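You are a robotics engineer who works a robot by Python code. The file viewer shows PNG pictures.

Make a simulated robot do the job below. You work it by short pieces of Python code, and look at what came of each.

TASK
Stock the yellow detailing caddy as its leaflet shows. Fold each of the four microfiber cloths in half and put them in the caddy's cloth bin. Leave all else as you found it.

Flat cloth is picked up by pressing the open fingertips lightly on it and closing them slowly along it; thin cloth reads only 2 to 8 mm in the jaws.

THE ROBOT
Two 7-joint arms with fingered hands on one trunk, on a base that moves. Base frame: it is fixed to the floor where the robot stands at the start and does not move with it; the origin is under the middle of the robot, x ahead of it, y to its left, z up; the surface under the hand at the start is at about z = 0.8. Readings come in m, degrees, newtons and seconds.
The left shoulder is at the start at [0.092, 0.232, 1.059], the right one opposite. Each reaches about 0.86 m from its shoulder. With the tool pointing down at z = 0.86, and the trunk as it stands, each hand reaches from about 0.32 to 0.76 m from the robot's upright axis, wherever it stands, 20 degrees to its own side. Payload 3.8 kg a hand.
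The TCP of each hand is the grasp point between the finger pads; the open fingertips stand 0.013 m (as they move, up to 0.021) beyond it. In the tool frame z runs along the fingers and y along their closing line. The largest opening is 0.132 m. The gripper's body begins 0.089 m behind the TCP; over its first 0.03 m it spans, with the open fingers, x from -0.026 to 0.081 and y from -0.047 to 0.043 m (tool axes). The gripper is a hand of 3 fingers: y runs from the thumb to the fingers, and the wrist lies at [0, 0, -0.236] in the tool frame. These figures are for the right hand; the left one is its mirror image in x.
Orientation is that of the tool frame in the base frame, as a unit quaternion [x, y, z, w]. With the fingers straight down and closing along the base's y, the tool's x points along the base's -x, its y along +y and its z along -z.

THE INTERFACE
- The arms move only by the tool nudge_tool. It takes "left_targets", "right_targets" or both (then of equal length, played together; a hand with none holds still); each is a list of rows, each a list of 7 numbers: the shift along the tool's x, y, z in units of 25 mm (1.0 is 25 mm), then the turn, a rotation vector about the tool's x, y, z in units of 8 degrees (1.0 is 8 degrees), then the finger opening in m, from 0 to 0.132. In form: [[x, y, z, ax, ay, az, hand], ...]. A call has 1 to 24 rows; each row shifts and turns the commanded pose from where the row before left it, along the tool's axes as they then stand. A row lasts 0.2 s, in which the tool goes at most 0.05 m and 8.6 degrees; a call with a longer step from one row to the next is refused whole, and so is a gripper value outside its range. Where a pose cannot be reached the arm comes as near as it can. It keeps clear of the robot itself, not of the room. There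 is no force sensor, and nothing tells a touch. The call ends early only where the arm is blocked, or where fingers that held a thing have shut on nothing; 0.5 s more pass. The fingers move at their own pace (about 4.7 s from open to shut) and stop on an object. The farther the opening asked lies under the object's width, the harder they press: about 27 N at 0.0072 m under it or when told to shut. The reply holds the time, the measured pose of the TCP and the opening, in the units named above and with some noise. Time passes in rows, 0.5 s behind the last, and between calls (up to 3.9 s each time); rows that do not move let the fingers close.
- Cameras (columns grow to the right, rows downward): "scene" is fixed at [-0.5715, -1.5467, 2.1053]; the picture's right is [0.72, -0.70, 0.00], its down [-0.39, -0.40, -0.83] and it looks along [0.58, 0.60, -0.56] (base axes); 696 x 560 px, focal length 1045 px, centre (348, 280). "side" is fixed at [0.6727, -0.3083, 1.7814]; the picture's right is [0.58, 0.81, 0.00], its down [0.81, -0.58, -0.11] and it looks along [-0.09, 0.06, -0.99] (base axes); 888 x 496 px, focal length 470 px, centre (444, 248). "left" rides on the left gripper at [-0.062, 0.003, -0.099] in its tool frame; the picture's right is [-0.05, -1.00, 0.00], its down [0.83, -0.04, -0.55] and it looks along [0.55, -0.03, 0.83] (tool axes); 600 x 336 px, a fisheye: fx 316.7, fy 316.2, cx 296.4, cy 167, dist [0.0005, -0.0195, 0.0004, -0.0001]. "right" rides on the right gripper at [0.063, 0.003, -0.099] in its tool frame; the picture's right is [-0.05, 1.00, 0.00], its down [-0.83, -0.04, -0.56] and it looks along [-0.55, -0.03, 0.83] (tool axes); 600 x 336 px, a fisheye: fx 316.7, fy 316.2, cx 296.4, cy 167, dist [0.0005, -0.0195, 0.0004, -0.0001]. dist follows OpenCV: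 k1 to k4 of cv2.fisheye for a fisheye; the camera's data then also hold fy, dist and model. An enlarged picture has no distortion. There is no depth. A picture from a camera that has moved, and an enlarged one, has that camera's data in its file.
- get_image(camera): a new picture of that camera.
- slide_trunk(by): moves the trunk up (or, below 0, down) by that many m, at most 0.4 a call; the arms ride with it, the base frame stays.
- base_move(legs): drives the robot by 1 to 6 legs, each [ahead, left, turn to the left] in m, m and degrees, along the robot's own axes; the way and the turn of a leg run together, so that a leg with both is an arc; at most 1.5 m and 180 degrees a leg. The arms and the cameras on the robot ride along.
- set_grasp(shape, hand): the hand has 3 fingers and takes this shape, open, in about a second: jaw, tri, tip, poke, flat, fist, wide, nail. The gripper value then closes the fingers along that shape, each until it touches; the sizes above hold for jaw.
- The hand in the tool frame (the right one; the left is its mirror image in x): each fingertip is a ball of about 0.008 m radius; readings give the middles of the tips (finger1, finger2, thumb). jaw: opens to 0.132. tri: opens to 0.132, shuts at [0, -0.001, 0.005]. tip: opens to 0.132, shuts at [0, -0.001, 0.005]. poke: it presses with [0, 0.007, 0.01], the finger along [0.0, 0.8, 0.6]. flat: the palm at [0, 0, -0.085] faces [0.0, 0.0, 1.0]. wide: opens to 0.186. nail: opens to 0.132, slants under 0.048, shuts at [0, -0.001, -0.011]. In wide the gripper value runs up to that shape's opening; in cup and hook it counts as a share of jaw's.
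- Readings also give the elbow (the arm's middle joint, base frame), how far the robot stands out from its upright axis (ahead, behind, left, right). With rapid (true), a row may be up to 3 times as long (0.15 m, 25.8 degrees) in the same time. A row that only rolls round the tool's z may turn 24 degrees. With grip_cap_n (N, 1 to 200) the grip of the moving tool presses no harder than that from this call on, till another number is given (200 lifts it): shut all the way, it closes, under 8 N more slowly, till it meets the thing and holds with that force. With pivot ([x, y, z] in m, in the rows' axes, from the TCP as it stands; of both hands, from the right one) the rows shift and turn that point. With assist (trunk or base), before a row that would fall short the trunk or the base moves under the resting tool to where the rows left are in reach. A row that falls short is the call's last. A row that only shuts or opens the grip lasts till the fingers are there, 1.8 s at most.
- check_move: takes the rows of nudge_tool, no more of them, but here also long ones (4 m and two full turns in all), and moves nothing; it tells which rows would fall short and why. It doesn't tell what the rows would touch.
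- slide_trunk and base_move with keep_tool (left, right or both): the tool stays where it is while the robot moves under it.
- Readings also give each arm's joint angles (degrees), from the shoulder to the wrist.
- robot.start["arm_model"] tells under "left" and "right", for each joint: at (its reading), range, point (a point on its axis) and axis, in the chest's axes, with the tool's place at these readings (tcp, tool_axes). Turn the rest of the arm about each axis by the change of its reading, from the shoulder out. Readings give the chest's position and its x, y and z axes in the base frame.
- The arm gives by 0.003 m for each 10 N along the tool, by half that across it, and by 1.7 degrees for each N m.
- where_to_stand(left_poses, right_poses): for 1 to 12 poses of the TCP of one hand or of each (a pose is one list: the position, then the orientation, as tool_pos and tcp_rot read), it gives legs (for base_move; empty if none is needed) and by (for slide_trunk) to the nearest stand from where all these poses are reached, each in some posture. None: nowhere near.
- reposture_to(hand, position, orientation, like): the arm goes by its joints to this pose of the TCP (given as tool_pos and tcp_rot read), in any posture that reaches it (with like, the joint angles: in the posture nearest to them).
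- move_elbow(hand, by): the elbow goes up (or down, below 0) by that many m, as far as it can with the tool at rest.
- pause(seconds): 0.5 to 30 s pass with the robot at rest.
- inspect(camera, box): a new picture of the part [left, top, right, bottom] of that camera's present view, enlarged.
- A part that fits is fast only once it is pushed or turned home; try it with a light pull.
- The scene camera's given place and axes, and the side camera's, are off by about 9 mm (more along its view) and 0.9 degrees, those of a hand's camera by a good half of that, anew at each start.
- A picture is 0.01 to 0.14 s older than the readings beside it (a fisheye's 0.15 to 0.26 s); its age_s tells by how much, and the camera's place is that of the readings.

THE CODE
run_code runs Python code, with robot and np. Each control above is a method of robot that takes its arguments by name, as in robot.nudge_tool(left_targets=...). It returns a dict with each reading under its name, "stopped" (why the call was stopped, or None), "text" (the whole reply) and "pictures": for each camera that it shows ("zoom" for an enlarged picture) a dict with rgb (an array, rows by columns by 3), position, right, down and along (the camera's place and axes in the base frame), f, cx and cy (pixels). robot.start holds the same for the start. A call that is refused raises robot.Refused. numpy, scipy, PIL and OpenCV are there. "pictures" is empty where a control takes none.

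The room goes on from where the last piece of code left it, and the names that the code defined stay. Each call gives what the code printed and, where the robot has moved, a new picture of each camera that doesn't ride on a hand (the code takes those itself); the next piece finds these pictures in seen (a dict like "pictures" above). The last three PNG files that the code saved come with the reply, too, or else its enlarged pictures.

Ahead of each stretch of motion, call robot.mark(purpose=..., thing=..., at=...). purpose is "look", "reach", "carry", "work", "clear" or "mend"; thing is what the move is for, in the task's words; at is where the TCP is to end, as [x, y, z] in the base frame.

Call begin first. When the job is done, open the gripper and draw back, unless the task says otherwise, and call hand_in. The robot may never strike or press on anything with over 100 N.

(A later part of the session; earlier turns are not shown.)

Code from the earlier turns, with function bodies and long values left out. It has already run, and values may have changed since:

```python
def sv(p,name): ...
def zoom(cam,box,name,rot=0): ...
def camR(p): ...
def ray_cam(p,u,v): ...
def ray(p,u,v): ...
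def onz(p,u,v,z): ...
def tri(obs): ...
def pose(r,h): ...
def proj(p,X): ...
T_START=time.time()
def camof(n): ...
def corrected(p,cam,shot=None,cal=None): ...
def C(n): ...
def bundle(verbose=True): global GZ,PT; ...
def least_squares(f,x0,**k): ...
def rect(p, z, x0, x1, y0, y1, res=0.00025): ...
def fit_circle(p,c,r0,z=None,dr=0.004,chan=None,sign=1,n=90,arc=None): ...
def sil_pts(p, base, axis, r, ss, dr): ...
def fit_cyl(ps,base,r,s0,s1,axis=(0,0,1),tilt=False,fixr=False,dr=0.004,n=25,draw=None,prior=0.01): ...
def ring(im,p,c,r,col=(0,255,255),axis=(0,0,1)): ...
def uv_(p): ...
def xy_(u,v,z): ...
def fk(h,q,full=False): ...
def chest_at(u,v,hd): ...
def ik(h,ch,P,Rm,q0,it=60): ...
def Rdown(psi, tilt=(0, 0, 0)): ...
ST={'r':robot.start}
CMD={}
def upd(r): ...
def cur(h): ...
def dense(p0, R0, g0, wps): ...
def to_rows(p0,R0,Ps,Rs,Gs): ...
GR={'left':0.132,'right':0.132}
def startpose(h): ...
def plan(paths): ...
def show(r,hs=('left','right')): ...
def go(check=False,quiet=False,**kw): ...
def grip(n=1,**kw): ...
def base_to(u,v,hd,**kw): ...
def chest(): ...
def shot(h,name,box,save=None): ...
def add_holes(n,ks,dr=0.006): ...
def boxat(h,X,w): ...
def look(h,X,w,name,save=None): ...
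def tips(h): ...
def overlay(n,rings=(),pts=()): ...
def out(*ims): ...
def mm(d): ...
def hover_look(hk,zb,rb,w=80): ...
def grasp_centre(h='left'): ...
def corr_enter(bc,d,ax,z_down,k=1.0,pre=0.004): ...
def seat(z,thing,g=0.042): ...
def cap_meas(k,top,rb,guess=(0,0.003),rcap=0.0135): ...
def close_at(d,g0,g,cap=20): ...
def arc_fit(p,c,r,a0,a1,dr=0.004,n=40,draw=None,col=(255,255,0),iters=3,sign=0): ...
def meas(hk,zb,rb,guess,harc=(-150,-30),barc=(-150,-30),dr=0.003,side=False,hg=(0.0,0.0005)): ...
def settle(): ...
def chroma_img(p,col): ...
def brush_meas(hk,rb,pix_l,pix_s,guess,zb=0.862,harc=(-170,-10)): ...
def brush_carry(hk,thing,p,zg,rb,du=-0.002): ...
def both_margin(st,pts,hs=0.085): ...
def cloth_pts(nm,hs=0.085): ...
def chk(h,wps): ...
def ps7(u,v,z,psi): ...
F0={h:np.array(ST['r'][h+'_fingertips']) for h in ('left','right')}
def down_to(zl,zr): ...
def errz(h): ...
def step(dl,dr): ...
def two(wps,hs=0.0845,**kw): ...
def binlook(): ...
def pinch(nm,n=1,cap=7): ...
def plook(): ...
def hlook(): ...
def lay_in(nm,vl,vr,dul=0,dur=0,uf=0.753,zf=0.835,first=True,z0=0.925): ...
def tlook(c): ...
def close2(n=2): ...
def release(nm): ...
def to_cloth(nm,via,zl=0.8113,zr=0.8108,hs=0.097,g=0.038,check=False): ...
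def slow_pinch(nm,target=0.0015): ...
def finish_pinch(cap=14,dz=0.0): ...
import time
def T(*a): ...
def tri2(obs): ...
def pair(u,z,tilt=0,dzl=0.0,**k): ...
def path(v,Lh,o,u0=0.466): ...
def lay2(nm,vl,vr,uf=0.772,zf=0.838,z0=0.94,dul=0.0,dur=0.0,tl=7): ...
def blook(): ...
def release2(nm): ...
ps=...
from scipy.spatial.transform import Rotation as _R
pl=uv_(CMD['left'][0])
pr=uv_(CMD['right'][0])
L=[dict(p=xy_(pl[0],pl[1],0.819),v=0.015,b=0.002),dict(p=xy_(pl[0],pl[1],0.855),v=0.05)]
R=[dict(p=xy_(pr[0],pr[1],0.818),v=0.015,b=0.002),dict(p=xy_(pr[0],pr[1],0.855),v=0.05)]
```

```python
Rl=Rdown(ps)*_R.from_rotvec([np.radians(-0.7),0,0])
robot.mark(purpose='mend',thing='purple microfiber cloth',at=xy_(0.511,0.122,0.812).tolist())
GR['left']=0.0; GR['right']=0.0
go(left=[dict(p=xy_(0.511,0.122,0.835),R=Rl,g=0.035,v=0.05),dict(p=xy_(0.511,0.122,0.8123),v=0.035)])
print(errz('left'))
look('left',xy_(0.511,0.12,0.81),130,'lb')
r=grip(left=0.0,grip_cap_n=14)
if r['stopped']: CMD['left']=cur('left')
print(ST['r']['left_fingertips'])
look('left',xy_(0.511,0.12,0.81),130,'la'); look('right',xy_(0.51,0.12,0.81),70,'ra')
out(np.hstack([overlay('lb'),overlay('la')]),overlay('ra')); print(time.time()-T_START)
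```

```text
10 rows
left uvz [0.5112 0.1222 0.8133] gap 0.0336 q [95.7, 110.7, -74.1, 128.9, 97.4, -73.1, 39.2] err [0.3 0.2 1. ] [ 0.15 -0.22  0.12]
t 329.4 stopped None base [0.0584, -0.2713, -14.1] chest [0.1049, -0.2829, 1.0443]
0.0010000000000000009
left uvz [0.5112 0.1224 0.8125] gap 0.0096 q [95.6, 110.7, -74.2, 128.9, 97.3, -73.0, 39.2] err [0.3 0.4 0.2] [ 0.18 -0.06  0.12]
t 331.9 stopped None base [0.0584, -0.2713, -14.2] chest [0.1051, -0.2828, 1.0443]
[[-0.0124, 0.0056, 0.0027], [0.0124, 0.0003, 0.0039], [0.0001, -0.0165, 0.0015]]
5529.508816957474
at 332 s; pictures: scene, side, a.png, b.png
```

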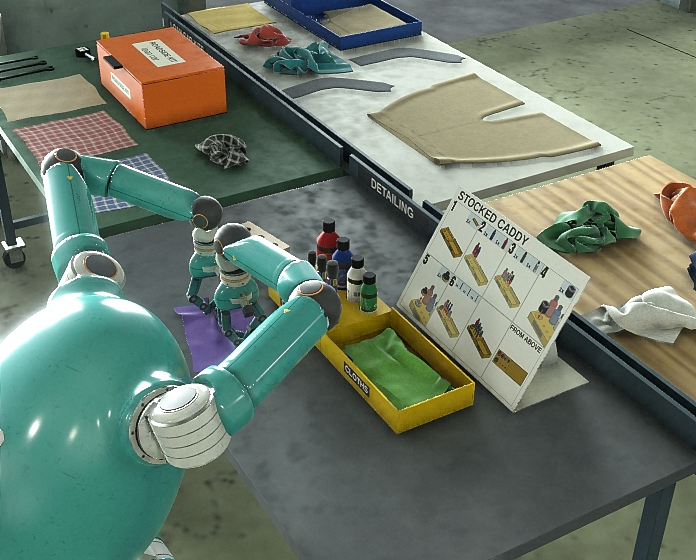

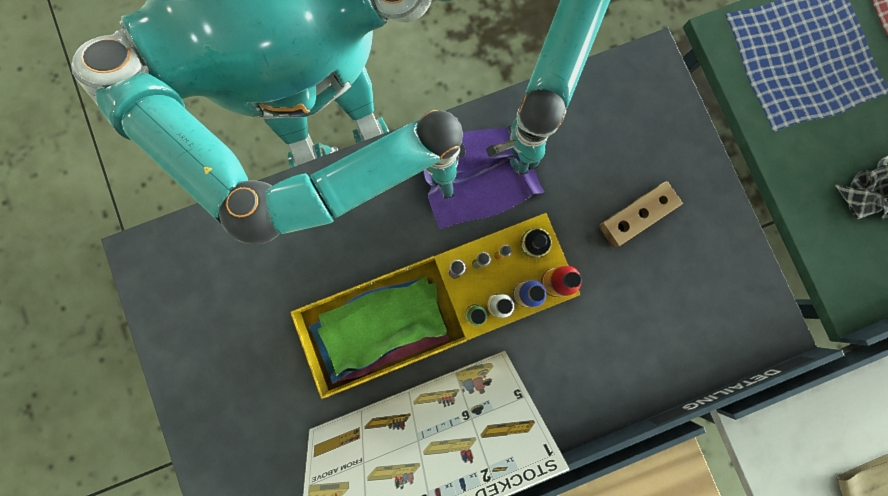

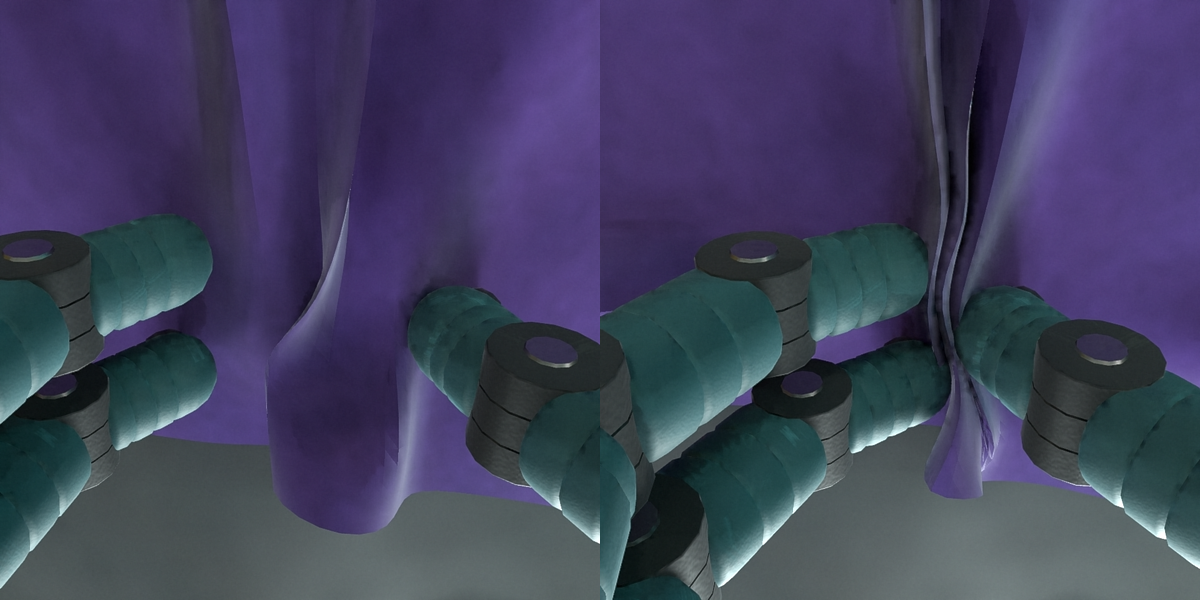

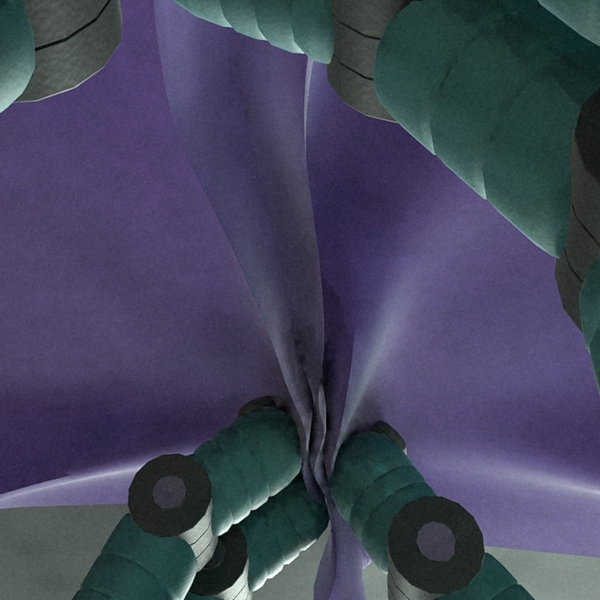

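```python
L=[dict(p=xy_(0.511,0.122,0.845),R=Rdown(ps*0.5),v=0.05,b=0.01),dict(p=xy_(0.516,0.112,0.945),R=Rdown(0),v=0.12,b=0.04),dict(p=xy_(0.538,-0.18,0.945),R=Rdown(0),v=0.18)]
R=[dict(p=xy_(0.494,-0.049,0.848),R=Rdown(180+ps*0.5),v=0.05,b=0.01),dict(p=xy_(0.499,-0.060,0.945),R=Rdown(180),v=0.12,b=0.04),dict(p=xy_(0.521,-0.352,0.945),R=Rdown(180),v=0.18)]
r=go(check=True,left=L,right=R)
if 'every row' in r['text']:
    robot.mark(purpose='carry',thing='purple microfiber cloth',at=L[-1]['p'].tolist())
    go(left=L,right=R,grip_cap_n=19); hlook()
print(time.time()-T_START)
```

```text
17 rows: every row is in reach
left fingertips at the last pose, as now bent (base frame): [[0.481, -0.316, 0.942], [0.482, -0.292, 0.941], [0.464, -0.3, 0.943]]
right fingertips at the last pose, as now bent (base frame): [[0.424, -0.48, 0.942], [0.434, -0.458, 0.945], [0.438, -0.471, 0.943]]
17 rows
left uvz [ 0.5379 -0.1796  0.9457] gap 0.0064 q [125.2, 57.2, -65.9, 115.3, 108.5, -98.1, 88.8] err [0.  0.4 0.7] [ 0.09  0.07 -0.1 ]
right uvz [ 0.5217 -0.3526  0.9454] gap 0.0054 q [123.6, 63.2, -64.0, 121.1, -69.9, 97.8, 88.3] err [ 0.6 -0.8  0.4] [ 0.09  0.07 -0.1 ]
t 336.0 stopped None base [0.0584, -0.2713, -14.1] chest [0.1055, -0.2833, 1.0435]
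left [[-0.0126, 0.003, 0.0024], [0.0124, 0.0015, 0.0058], [-0.0005, -0.0164, 0.003]]
right [[0.0109, -0.0047, 0.0029], [-0.0124, -0.0101, -0.0011], [0.0003, -0.0153, 0.0011]]
5569.412898540497
at 337 s; pictures: scene, side, a.png, b.png, c.png
```

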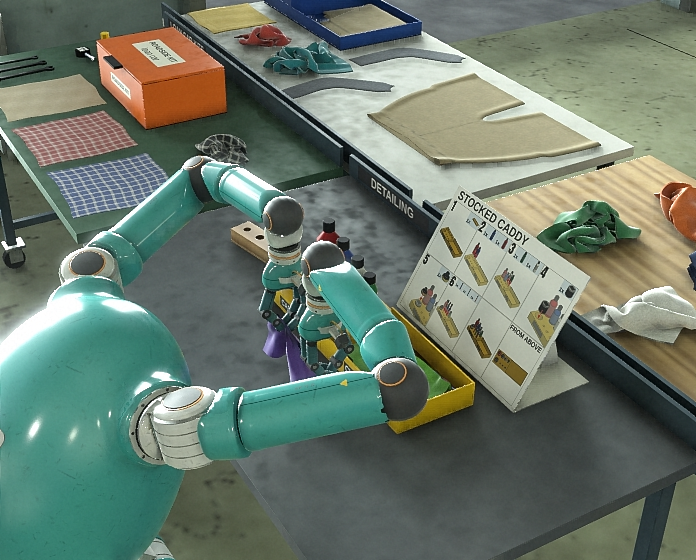

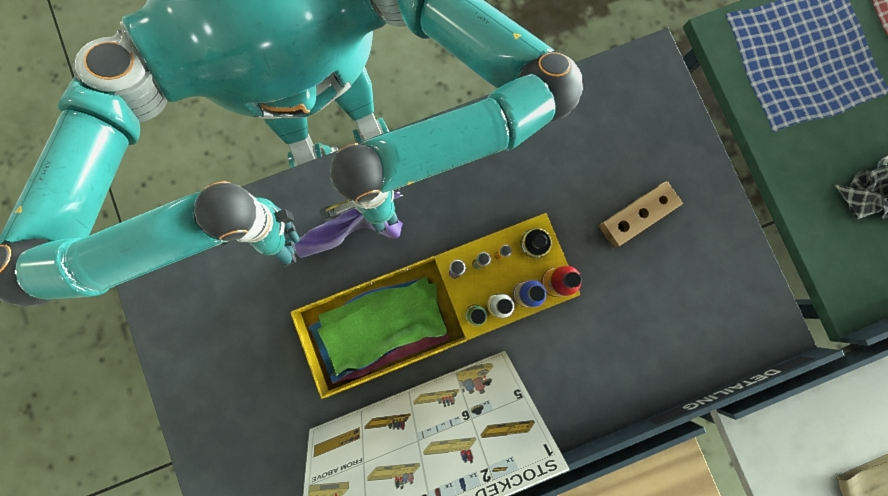

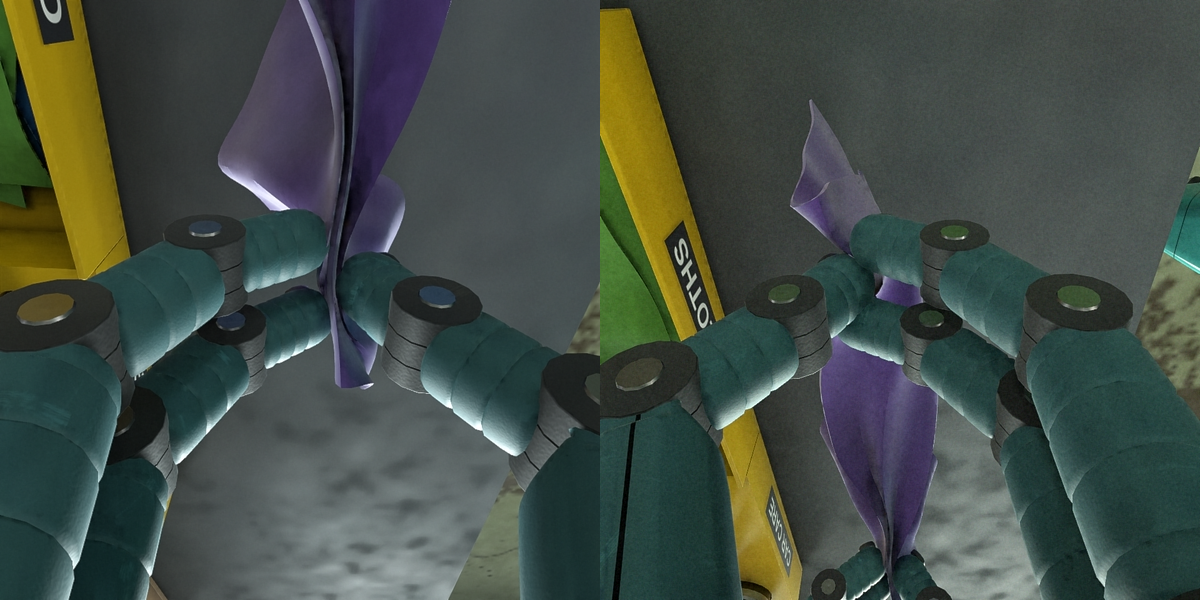

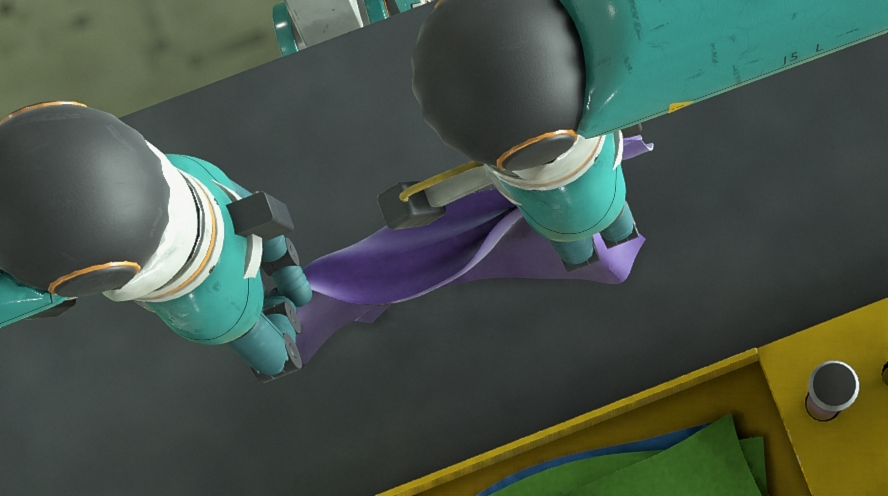

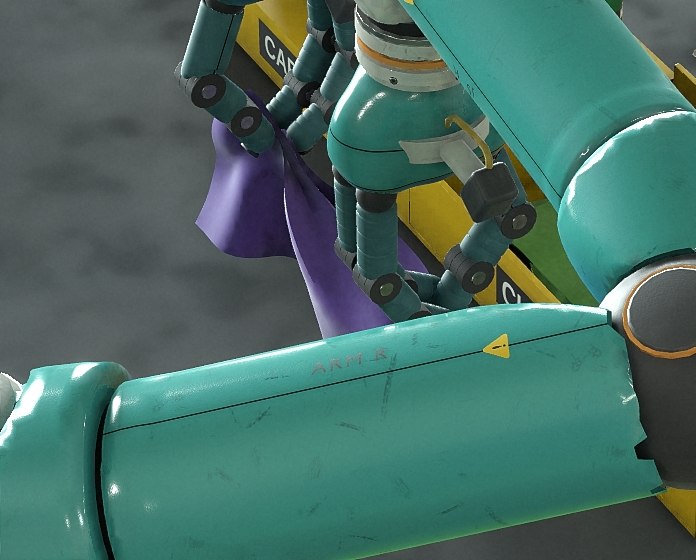

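```python
lay2('purple',-0.179,-0.354,uf=0.770,zf=0.842,z0=0.935,dul=0.003,dur=-0.010)
```

```text
18 rows: every row is in reach
left fingertips at the last pose, as now bent (base frame): [[0.708, -0.371, 0.84], [0.712, -0.348, 0.838], [0.693, -0.355, 0.837]]
right fingertips at the last pose, as now bent (base frame): [[0.647, -0.537, 0.835], [0.653, -0.514, 0.836], [0.664, -0.529, 0.839]]
STOPPED clock: 338.9
left_tool_pos: [0.4862, -0.3052, 0.9444]
left_tcp_rot: [0.788, 0.616, 0.0, -0.001]
left_finger_gap: 0.0064
left_shape: jaw
left_fingertips: [[-0.0126, 0.003, 0.0024], [0.0124, 0.0015, 0.0058], [-0.0005, -0.0164, 0.003]]
left_joint angles: [124.9, 57.1, -66.0, 114.1, 107.9, -98.1, 87.6]
left_elbow: [0.5169, -0.012, 1.13]
right_tool_pos: [0.4288, -0.4687, 0.9444]
right_tcp_rot: [-0.616, 0.788, 0.001, 0.0]
right_finger_gap: 0.0
right_shape: jaw
right_fingertips: [[0.0117, 0.0016, 0.0039], [-0.0116, 0.0015, 0.004], [0.0002, -0.0036, 0.0028]]
right_joint angles: [123.4, 62.8, -64.3, 119.8, -70.5, 98.1, 87.2]
right_elbow: [0.3179, -0.7419, 1.1289]
left joints allow a turn about the tool's z of: [260.0, -90.0]
right joints allow a turn about the tool's z of: [90.0, -260.0]
trunk travel left (down, up): [-0.344, 0.138]
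robot x, y, heading: [0.0584, -0.2713, -14.2]
stands out: [0.47, 0.28, 0.43, 0.46]
chest position: [0.1057, -0.2832, 1.0435]
chest axes: [[0.8434, -0.2127, -0.4934], [0.2445, 0.9697, 0.0], [0.4784, -0.1206, 0.8698]]
stopped in row 1 (right hand): the held thing left the tool; the commanded pose is now the measured one
Traceback (most recent call last):
  File "code132", line 1, in <module>
    lay2('purple',-0.179,-0.354,uf=0.770,zf=0.842,z0=0.935,dul=0.003,dur=-0.010)
    ~~~~^^^^^^^^^^^^^^^^^^^^^^^^^^^^^^^^^^^^^^^^^^^^^^^^^^^^^^^^^^^^^^^^^^^^^^^^
  File "code119", line 7, in lay2
    go(left=L,right=R); blook()
    ~~^^^^^^^^^^^^^^^^
  File "code17", line 73, in go
    raise RuntimeError('stopped')
RuntimeError: stopped
at 339 s; pictures: scene, side
```

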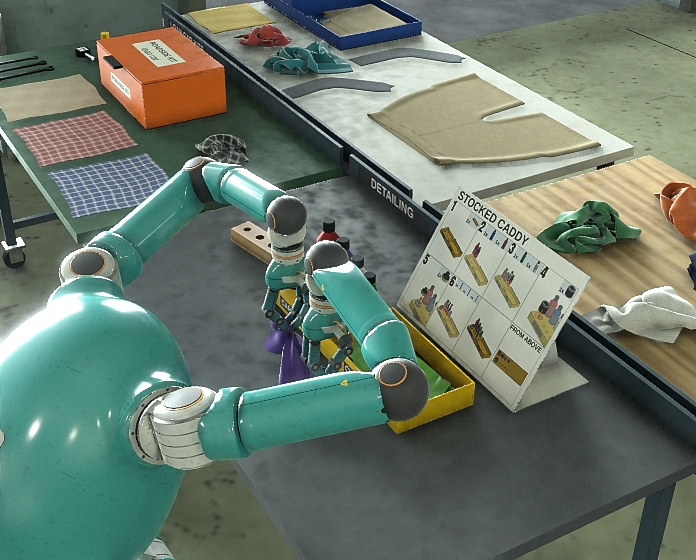

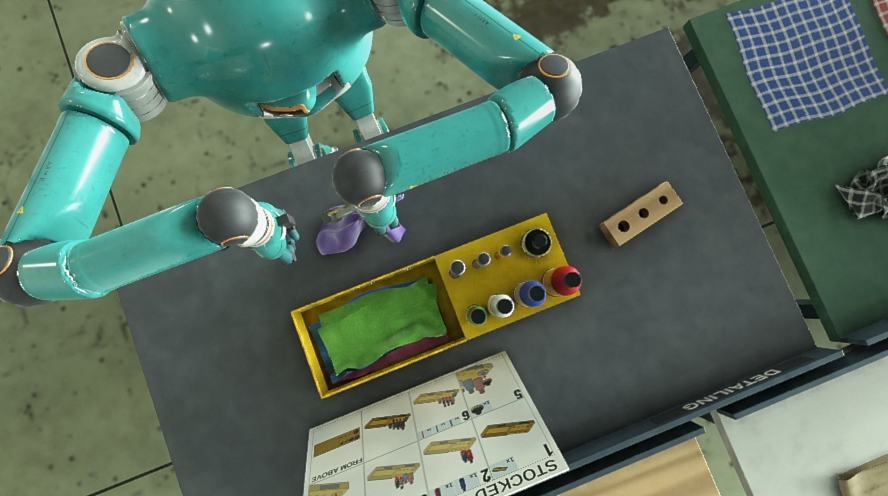

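```python
for h in F0: CMD[h]=cur(h); print(uv_(CMD[h][0]))
look('left',xy_(0.54,-0.2,0.85),168,'la'); look('right',xy_(0.535,-0.23,0.85),150,'ra'); look('side',xy_(0.54,-0.23,0.83),60,'da'); look('scene',xy_(0.54,-0.2,0.87),60,'sa')
out(np.hstack([overlay('la'),overlay('ra')]),overlay('da'),overlay('sa')); print(time.time()-T_START)
```

```text
[ 0.5452 -0.1797  0.9444]
[ 0.5287 -0.3522  0.9444]
5601.9253985881805
at 340 s; pictures: a.png, b.png, c.png
```

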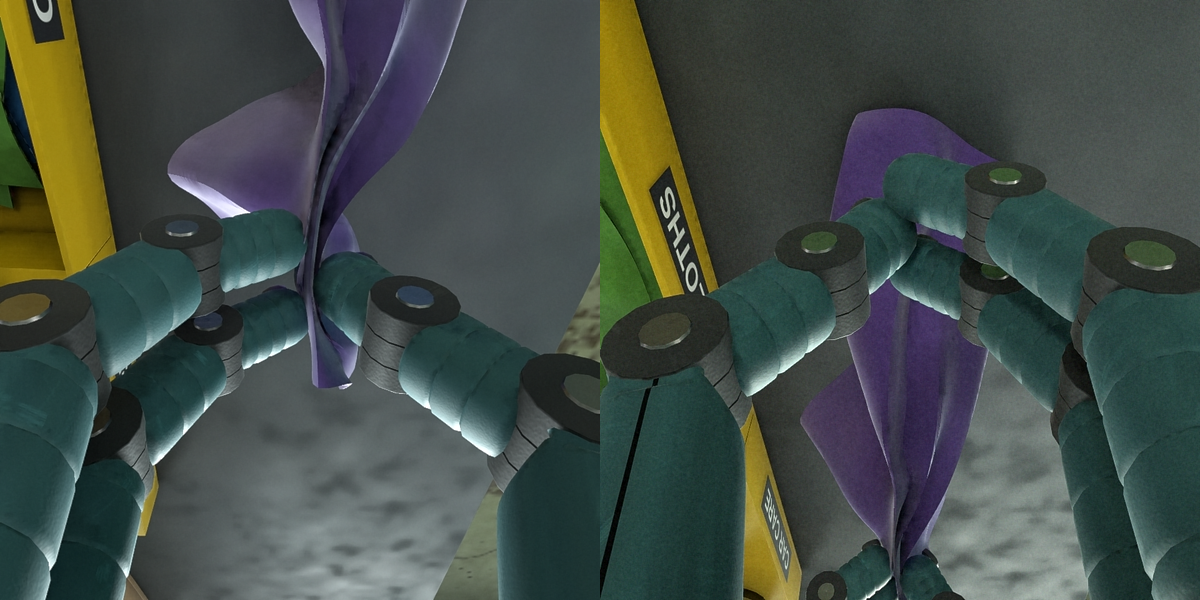

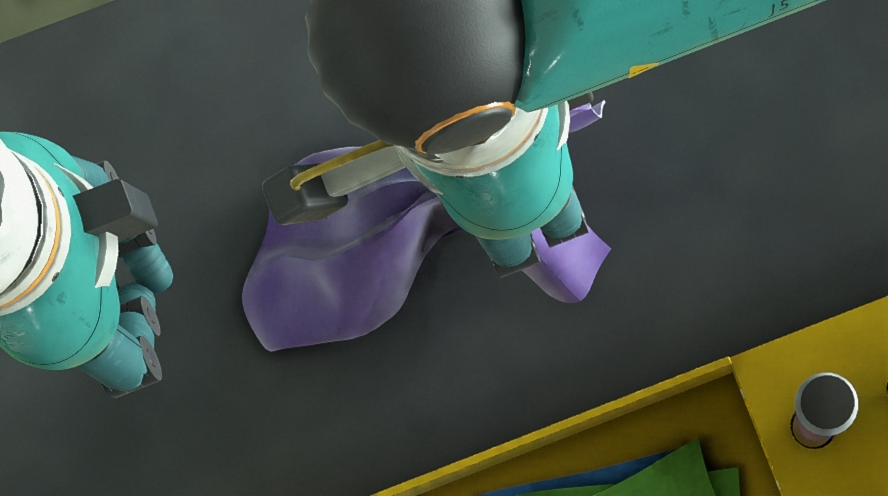

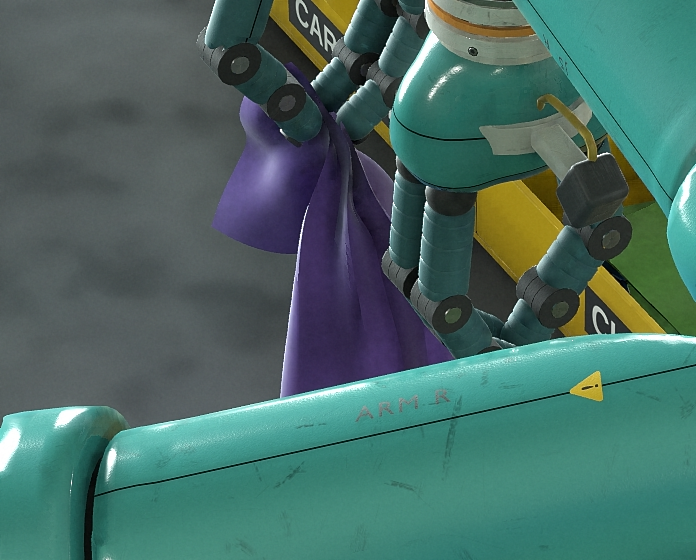

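```python
GR['left']=0.0
L=[dict(p=xy_(0.535,-0.175,1.04),R=Rdown(0,(0,-10,0)),v=0.12,b=0.01),dict(p=xy_(0.53,-0.09,0.95),R=Rdown(0,(0,-3,0)),v=0.13,b=0.03),dict(p=xy_(0.525,0.035,0.845),R=Rdown(0),v=0.13)]
R=[dict(p=xy_(0.528,-0.352,0.944),g=0.02,v=0.1),dict(p=xy_(0.525,-0.31,0.935),g=0.03,v=0.1,b=0.02),dict(p=xy_(0.52,-0.21,0.915),R=Rdown(180),g=0.04,v=0.12)]
r=go(check=True,left=L,right=R)
if 'every row' in r['text']:
    robot.mark(purpose='mend',thing='purple microfiber cloth',at=L[-1]['p'].tolist())
    go(left=L,right=R)
look('left',xy_(0.525,0.0,0.81),168,'la'); look('right',xy_(0.52,-0.13,0.81),168,'ra'); look('side',xy_(0.52,-0.08,0.81),75,'da'); look('scene',xy_(0.52,-0.07,0.82),70,'sa')
out(np.hstack([overlay('la'),overlay('ra')]),overlay('da'),overlay('sa')); print(time.time()-T_START)
```

```text
17 rows: every row is in reach
left fingertips at the last pose, as now bent (base frame): [[0.518, -0.104, 0.842], [0.522, -0.08, 0.84], [0.502, -0.088, 0.842]]
right fingertips at the last pose, as now bent (base frame): [[0.449, -0.34, 0.91], [0.455, -0.317, 0.91], [0.461, -0.331, 0.912]]
17 rows
left uvz [0.5243 0.0348 0.8447] gap 0.0064 q [101.5, 96.8, -66.9, 130.6, 100.0, -83.9, 59.0] err [-0.7 -0.  -0.3] [-0.12  0.34 -0.1 ]
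right uvz [ 0.52   -0.2109  0.9145] gap 0.0381 q [127.4, 37.4, -69.7, 106.3, -76.9, 94.8, 98.0] err [-0.2 -0.9 -0.5] [ 0.  -0.  -0.1]
t 343.4 stopped None base [0.0584, -0.2713, -14.2] chest [0.1055, -0.2833, 1.0433]
5645.133909702301
at 343 s; pictures: scene, side, a.png, b.png, c.png
```

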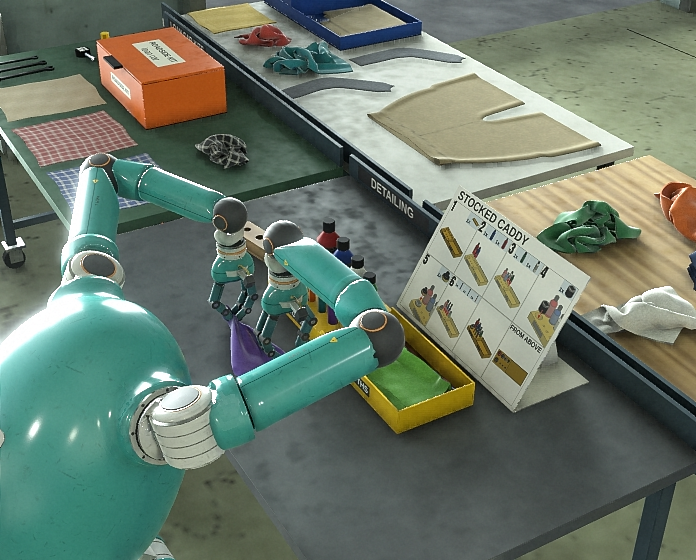

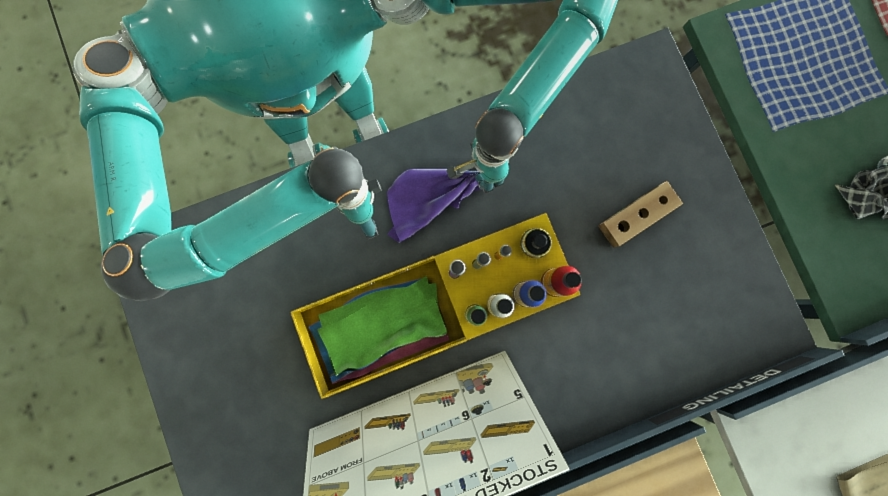

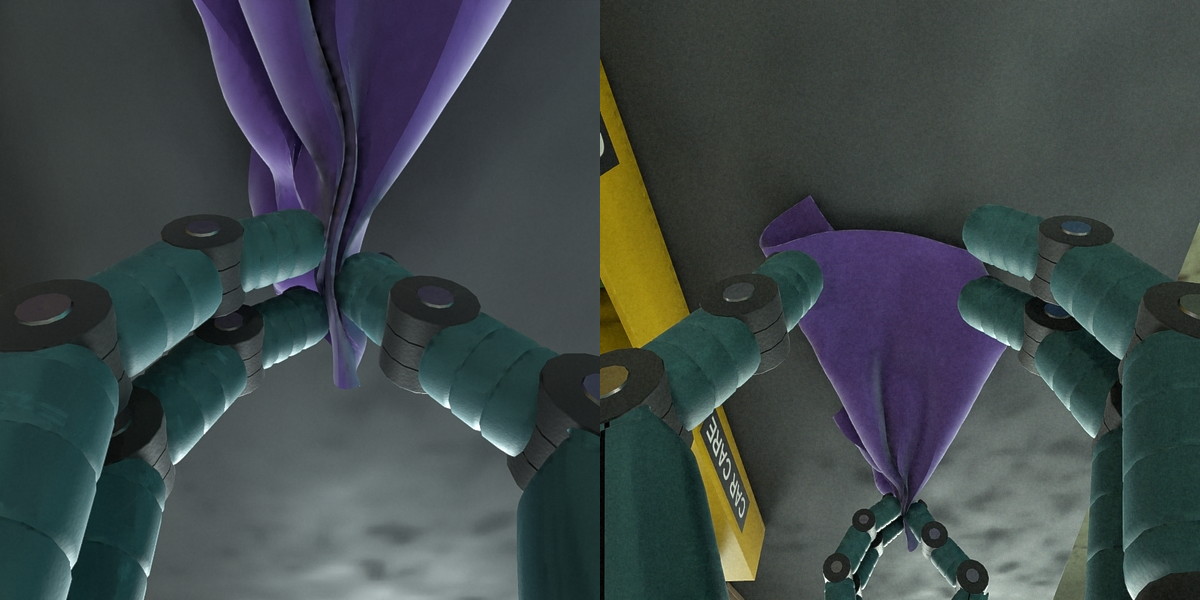

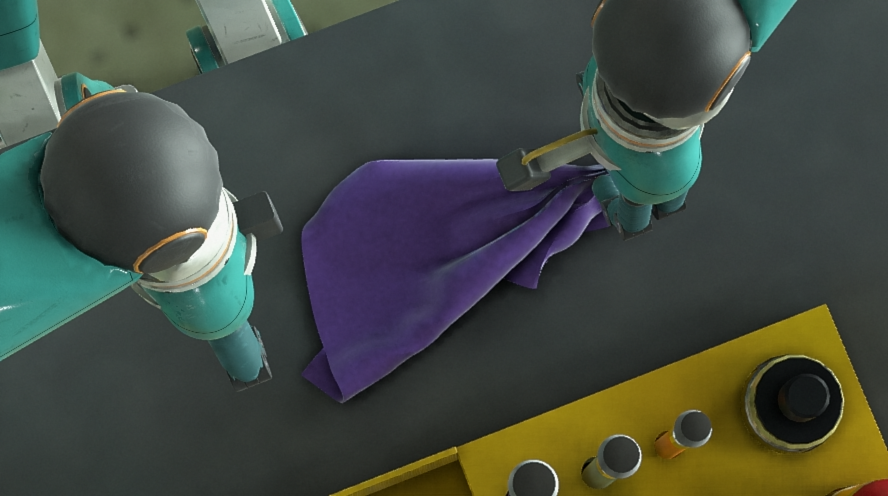

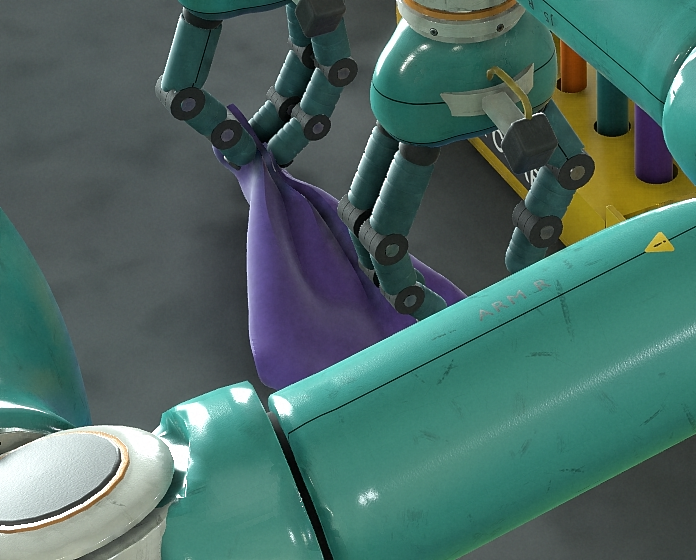

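```python
D=lambda x,y,z_=0.805: uv_(onz(C('da'),x,y,z_))[:2]
cFR=D(303,375,0.801); f1=D(342,402); e1=D(325,347,0.81); e2=D(309,290,0.81); e3=D(302,232,0.803)
print(cFR,f1,e1,e2,e3,D(372,161))
Rr=lambda x,y,z_=0.805: uv_(onz(C('ra'),x,y,z_))[:2]
print('ra',Rr(210,195,0.801),Rr(160,240),Rr(235,229,0.81),Rr(370,250,0.803))
print(tri2([('da',303,375),('ra',210,195)]),tri2([('da',342,402),('ra',161,243)]))
off=Rr(210,195,0.801)-cFR; print('off',off)
s=np.linalg.norm(cFR-f1)+0.007; pts=[f1,e1,e2,e3]
for p,q in zip(pts,pts[1:]):
    l=np.linalg.norm(q-p)
    if s+l>=0.125: M=p+(q-p)*(0.125-s)/l; break
    s+=l
M=M+off*0.5; lp=uv_(CMD['left'][0])[:2]+[-0.007,0]; e=(lp-M)/np.linalg.norm(lp-M); print('mid',M,np.linalg.norm(lp-M),e)
P=M+0.027*e; ps2=np.degrees(np.arctan2(-e[0],e[1])); print(P,ps2)
Rp=Rdown(180+ps2)*_R.from_rotvec([np.radians(-0.7),0,0])
robot.mark(purpose='mend',thing='purple microfiber cloth',at=xy_(*P,0.812).tolist())
go(right=[dict(p=xy_(*P,0.85),R=Rp,g=0.046,v=0.12,b=0.015),dict(p=xy_(*P,0.82),v=0.08),dict(p=xy_(*P,0.8122),v=0.025)])
print(errz('right')); look('right',xy_(*P,0.81),150,'rb'); look('side',xy_(0.52,-0.08,0.81),75,'db'); out(overlay('rb'),overlay('db')); print(time.time()-T_START)
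```

```text
[ 0.5599 -0.1929] [ 0.5855 -0.1761] [ 0.5499 -0.1733] [ 0.5124 -0.1697] [ 0.4742 -0.1607] [ 0.448  -0.1026]
ra [ 0.5599 -0.194 ] [ 0.5893 -0.1719] [ 0.5479 -0.1786] [ 0.4762 -0.1591]
[ 0.5599 -0.1932  0.7994] [ 0.5865 -0.1753  0.8147]
off [-0.     -0.0011]
mid [ 0.4989 -0.167 ] 0.20294155365135078 [0.0943 0.9955]
[ 0.5014 -0.1402] -5.408612424628325
9 rows
right uvz [ 0.5015 -0.1409  0.8136] gap 0.0442 q [122.0, 23.3, -78.0, 99.1, -86.9, 86.6, 107.3] err [-0.1 -0.7  1.4] [ 0.13  0.02 -0.1 ]
t 345.5 stopped None base [0.0584, -0.2713, -14.2] chest [0.1053, -0.2833, 1.0433]
0.0013999999999999568
5684.618038892746
at 346 s; pictures: scene, side, a.png, b.png
```

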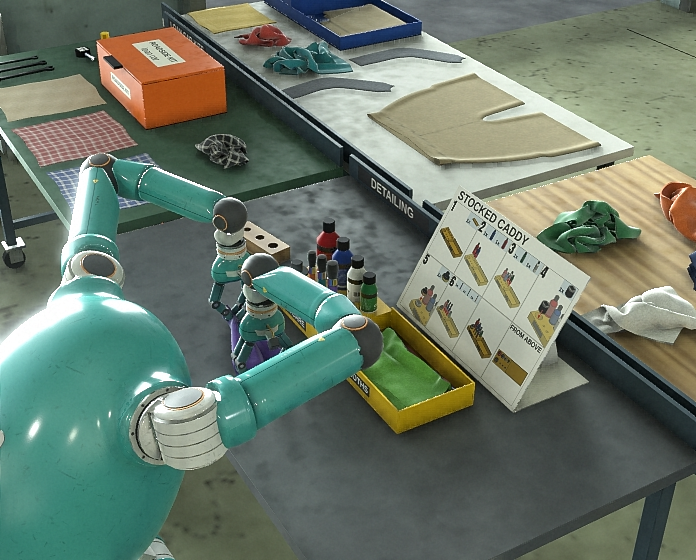

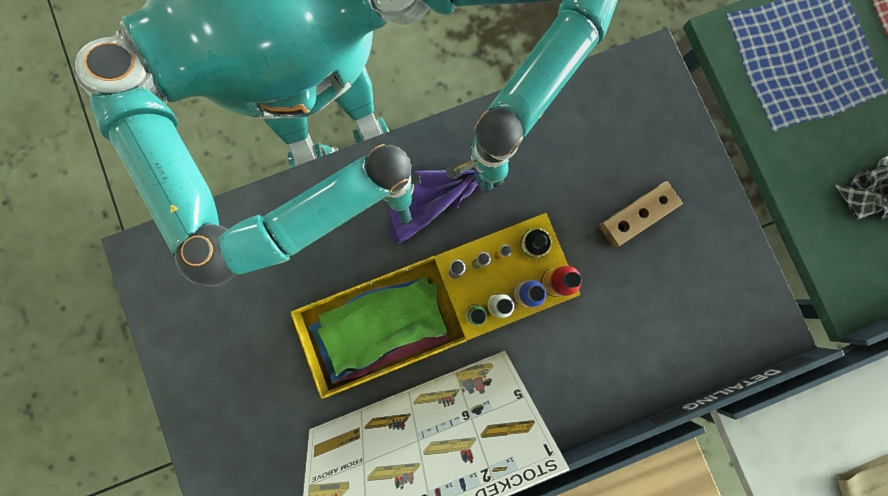

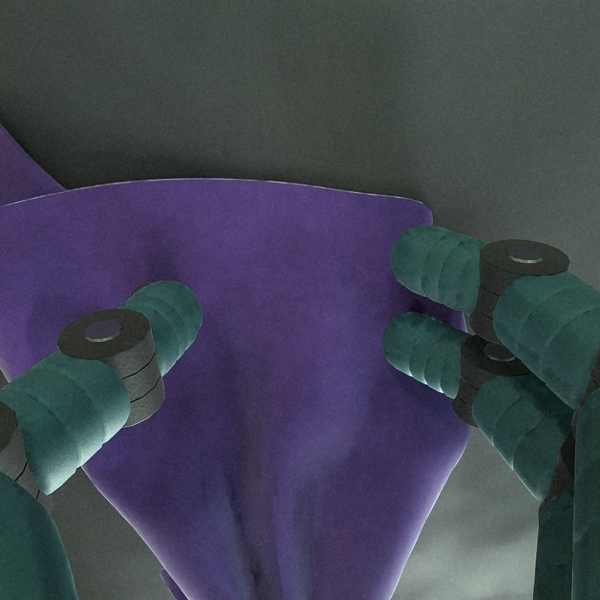

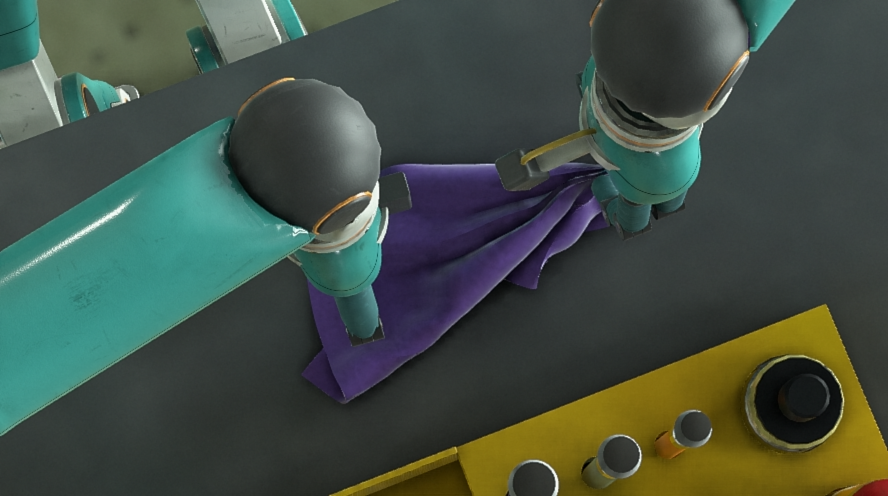

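```python
r=grip(right=0.0,grip_cap_n=14)
if r['stopped']: CMD['right']=cur('right')
print(ST['r']['right_fingertips'])
look('right',xy_(*P,0.81),150,'rb'); look('side',xy_(0.52,-0.08,0.81),75,'db'); out(overlay('rb'),overlay('db')); print(time.time()-T_START)
```

```text
right uvz [ 0.5006 -0.1402  0.8136] gap 0.0 q [122.0, 23.2, -78.0, 99.1, -86.9, 86.6, 107.4] err [-0.8  0.2  1.4] [ 0.06  0.11 -0.1 ]
t 348.2 stopped None base [0.0584, -0.2713, -14.2] chest [0.1052, -0.2832, 1.0433]
[[0.0118, 0.0086, 0.0059], [-0.0123, 0.0129, 0.0034], [0.0003, -0.0044, 0.0045]]
5706.615750789642
at 348 s; pictures: scene, side, a.png, b.png
```

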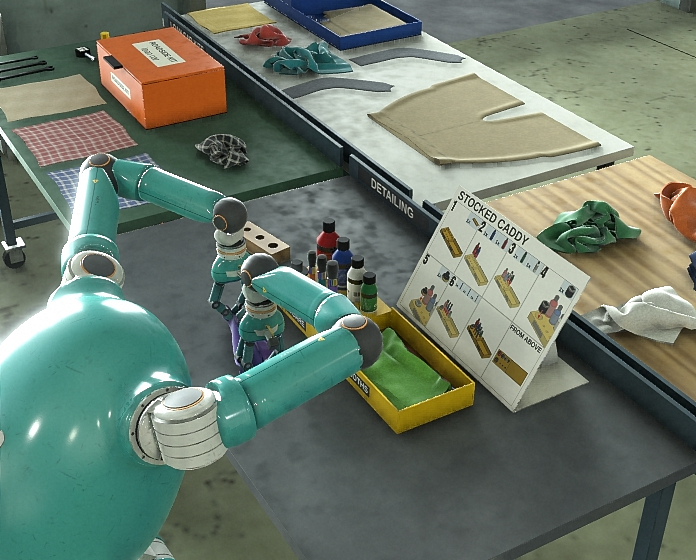

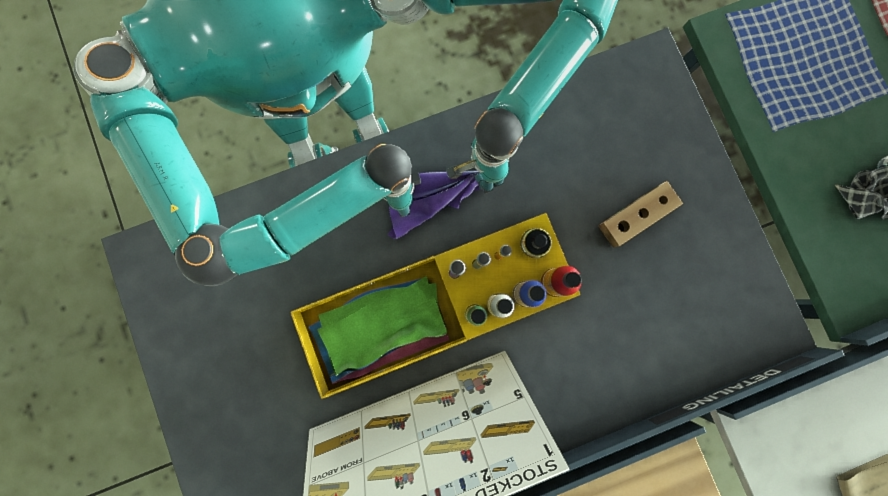

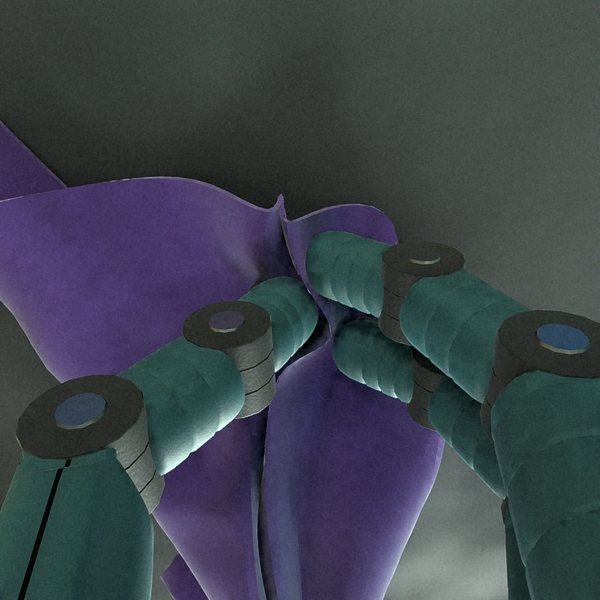

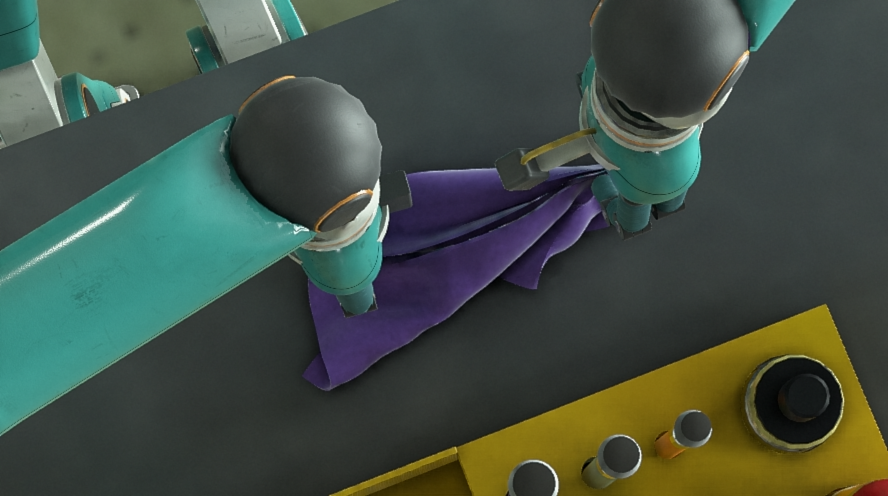

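```python
L=[dict(p=xy_(0.525,0.033,0.865),v=0.05,b=0.01),dict(p=xy_(0.526,0.01,0.955),v=0.12,b=0.04),dict(p=xy_(0.538,-0.18,0.955),R=Rdown(0),v=0.16)]
R=[dict(p=xy_(0.503,-0.139,0.855),R=Rdown(180+ps2*0.7),v=0.05,b=0.01),dict(p=xy_(0.514,-0.162,0.955),R=Rdown(180),v=0.12,b=0.04),dict(p=xy_(0.534,-0.353,0.955),R=Rdown(180),v=0.16)]
r=go(check=True,left=L,right=R)
if 'every row' in r['text']:
    robot.mark(purpose='carry',thing='purple microfiber cloth',at=L[-1]['p'].tolist())
    go(left=L,right=R,grip_cap_n=17); hlook()
print(time.time()-T_START)
```

```text
16 rows: every row is in reach
left fingertips at the last pose, as now bent (base frame): [[0.479, -0.316, 0.952], [0.483, -0.292, 0.95], [0.463, -0.3, 0.952]]
right fingertips at the last pose, as now bent (base frame): [[0.422, -0.481, 0.949], [0.424, -0.457, 0.952], [0.438, -0.472, 0.951]]
16 rows
left uvz [ 0.5375 -0.1802  0.9554] gap 0.0051 q [127.6, 57.8, -67.3, 114.9, 109.9, -97.4, 88.4] err [-0.6 -0.1  0.4] [-0.04 -0.32 -0.03]
right uvz [ 0.5343 -0.3538  0.9549] gap 0.0 q [123.4, 62.6, -62.7, 117.9, -70.0, 99.9, 86.0] err [ 0.1 -0.9 -0.1] [0.09 0.07 0.06]
t 351.9 stopped None base [0.0584, -0.2713, -14.2] chest [0.1055, -0.2831, 1.0438]
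left [[-0.0127, 0.0039, 0.0027], [0.0124, 0.0015, 0.0058], [-0.0005, -0.0164, 0.003]]
right [[0.0118, 0.0086, 0.0059], [-0.0121, 0.0112, 0.0037], [-0.0001, -0.0019, 0.0038]]
5741.773287773132
at 353 s; pictures: scene, side, a.png, b.png, c.png
```

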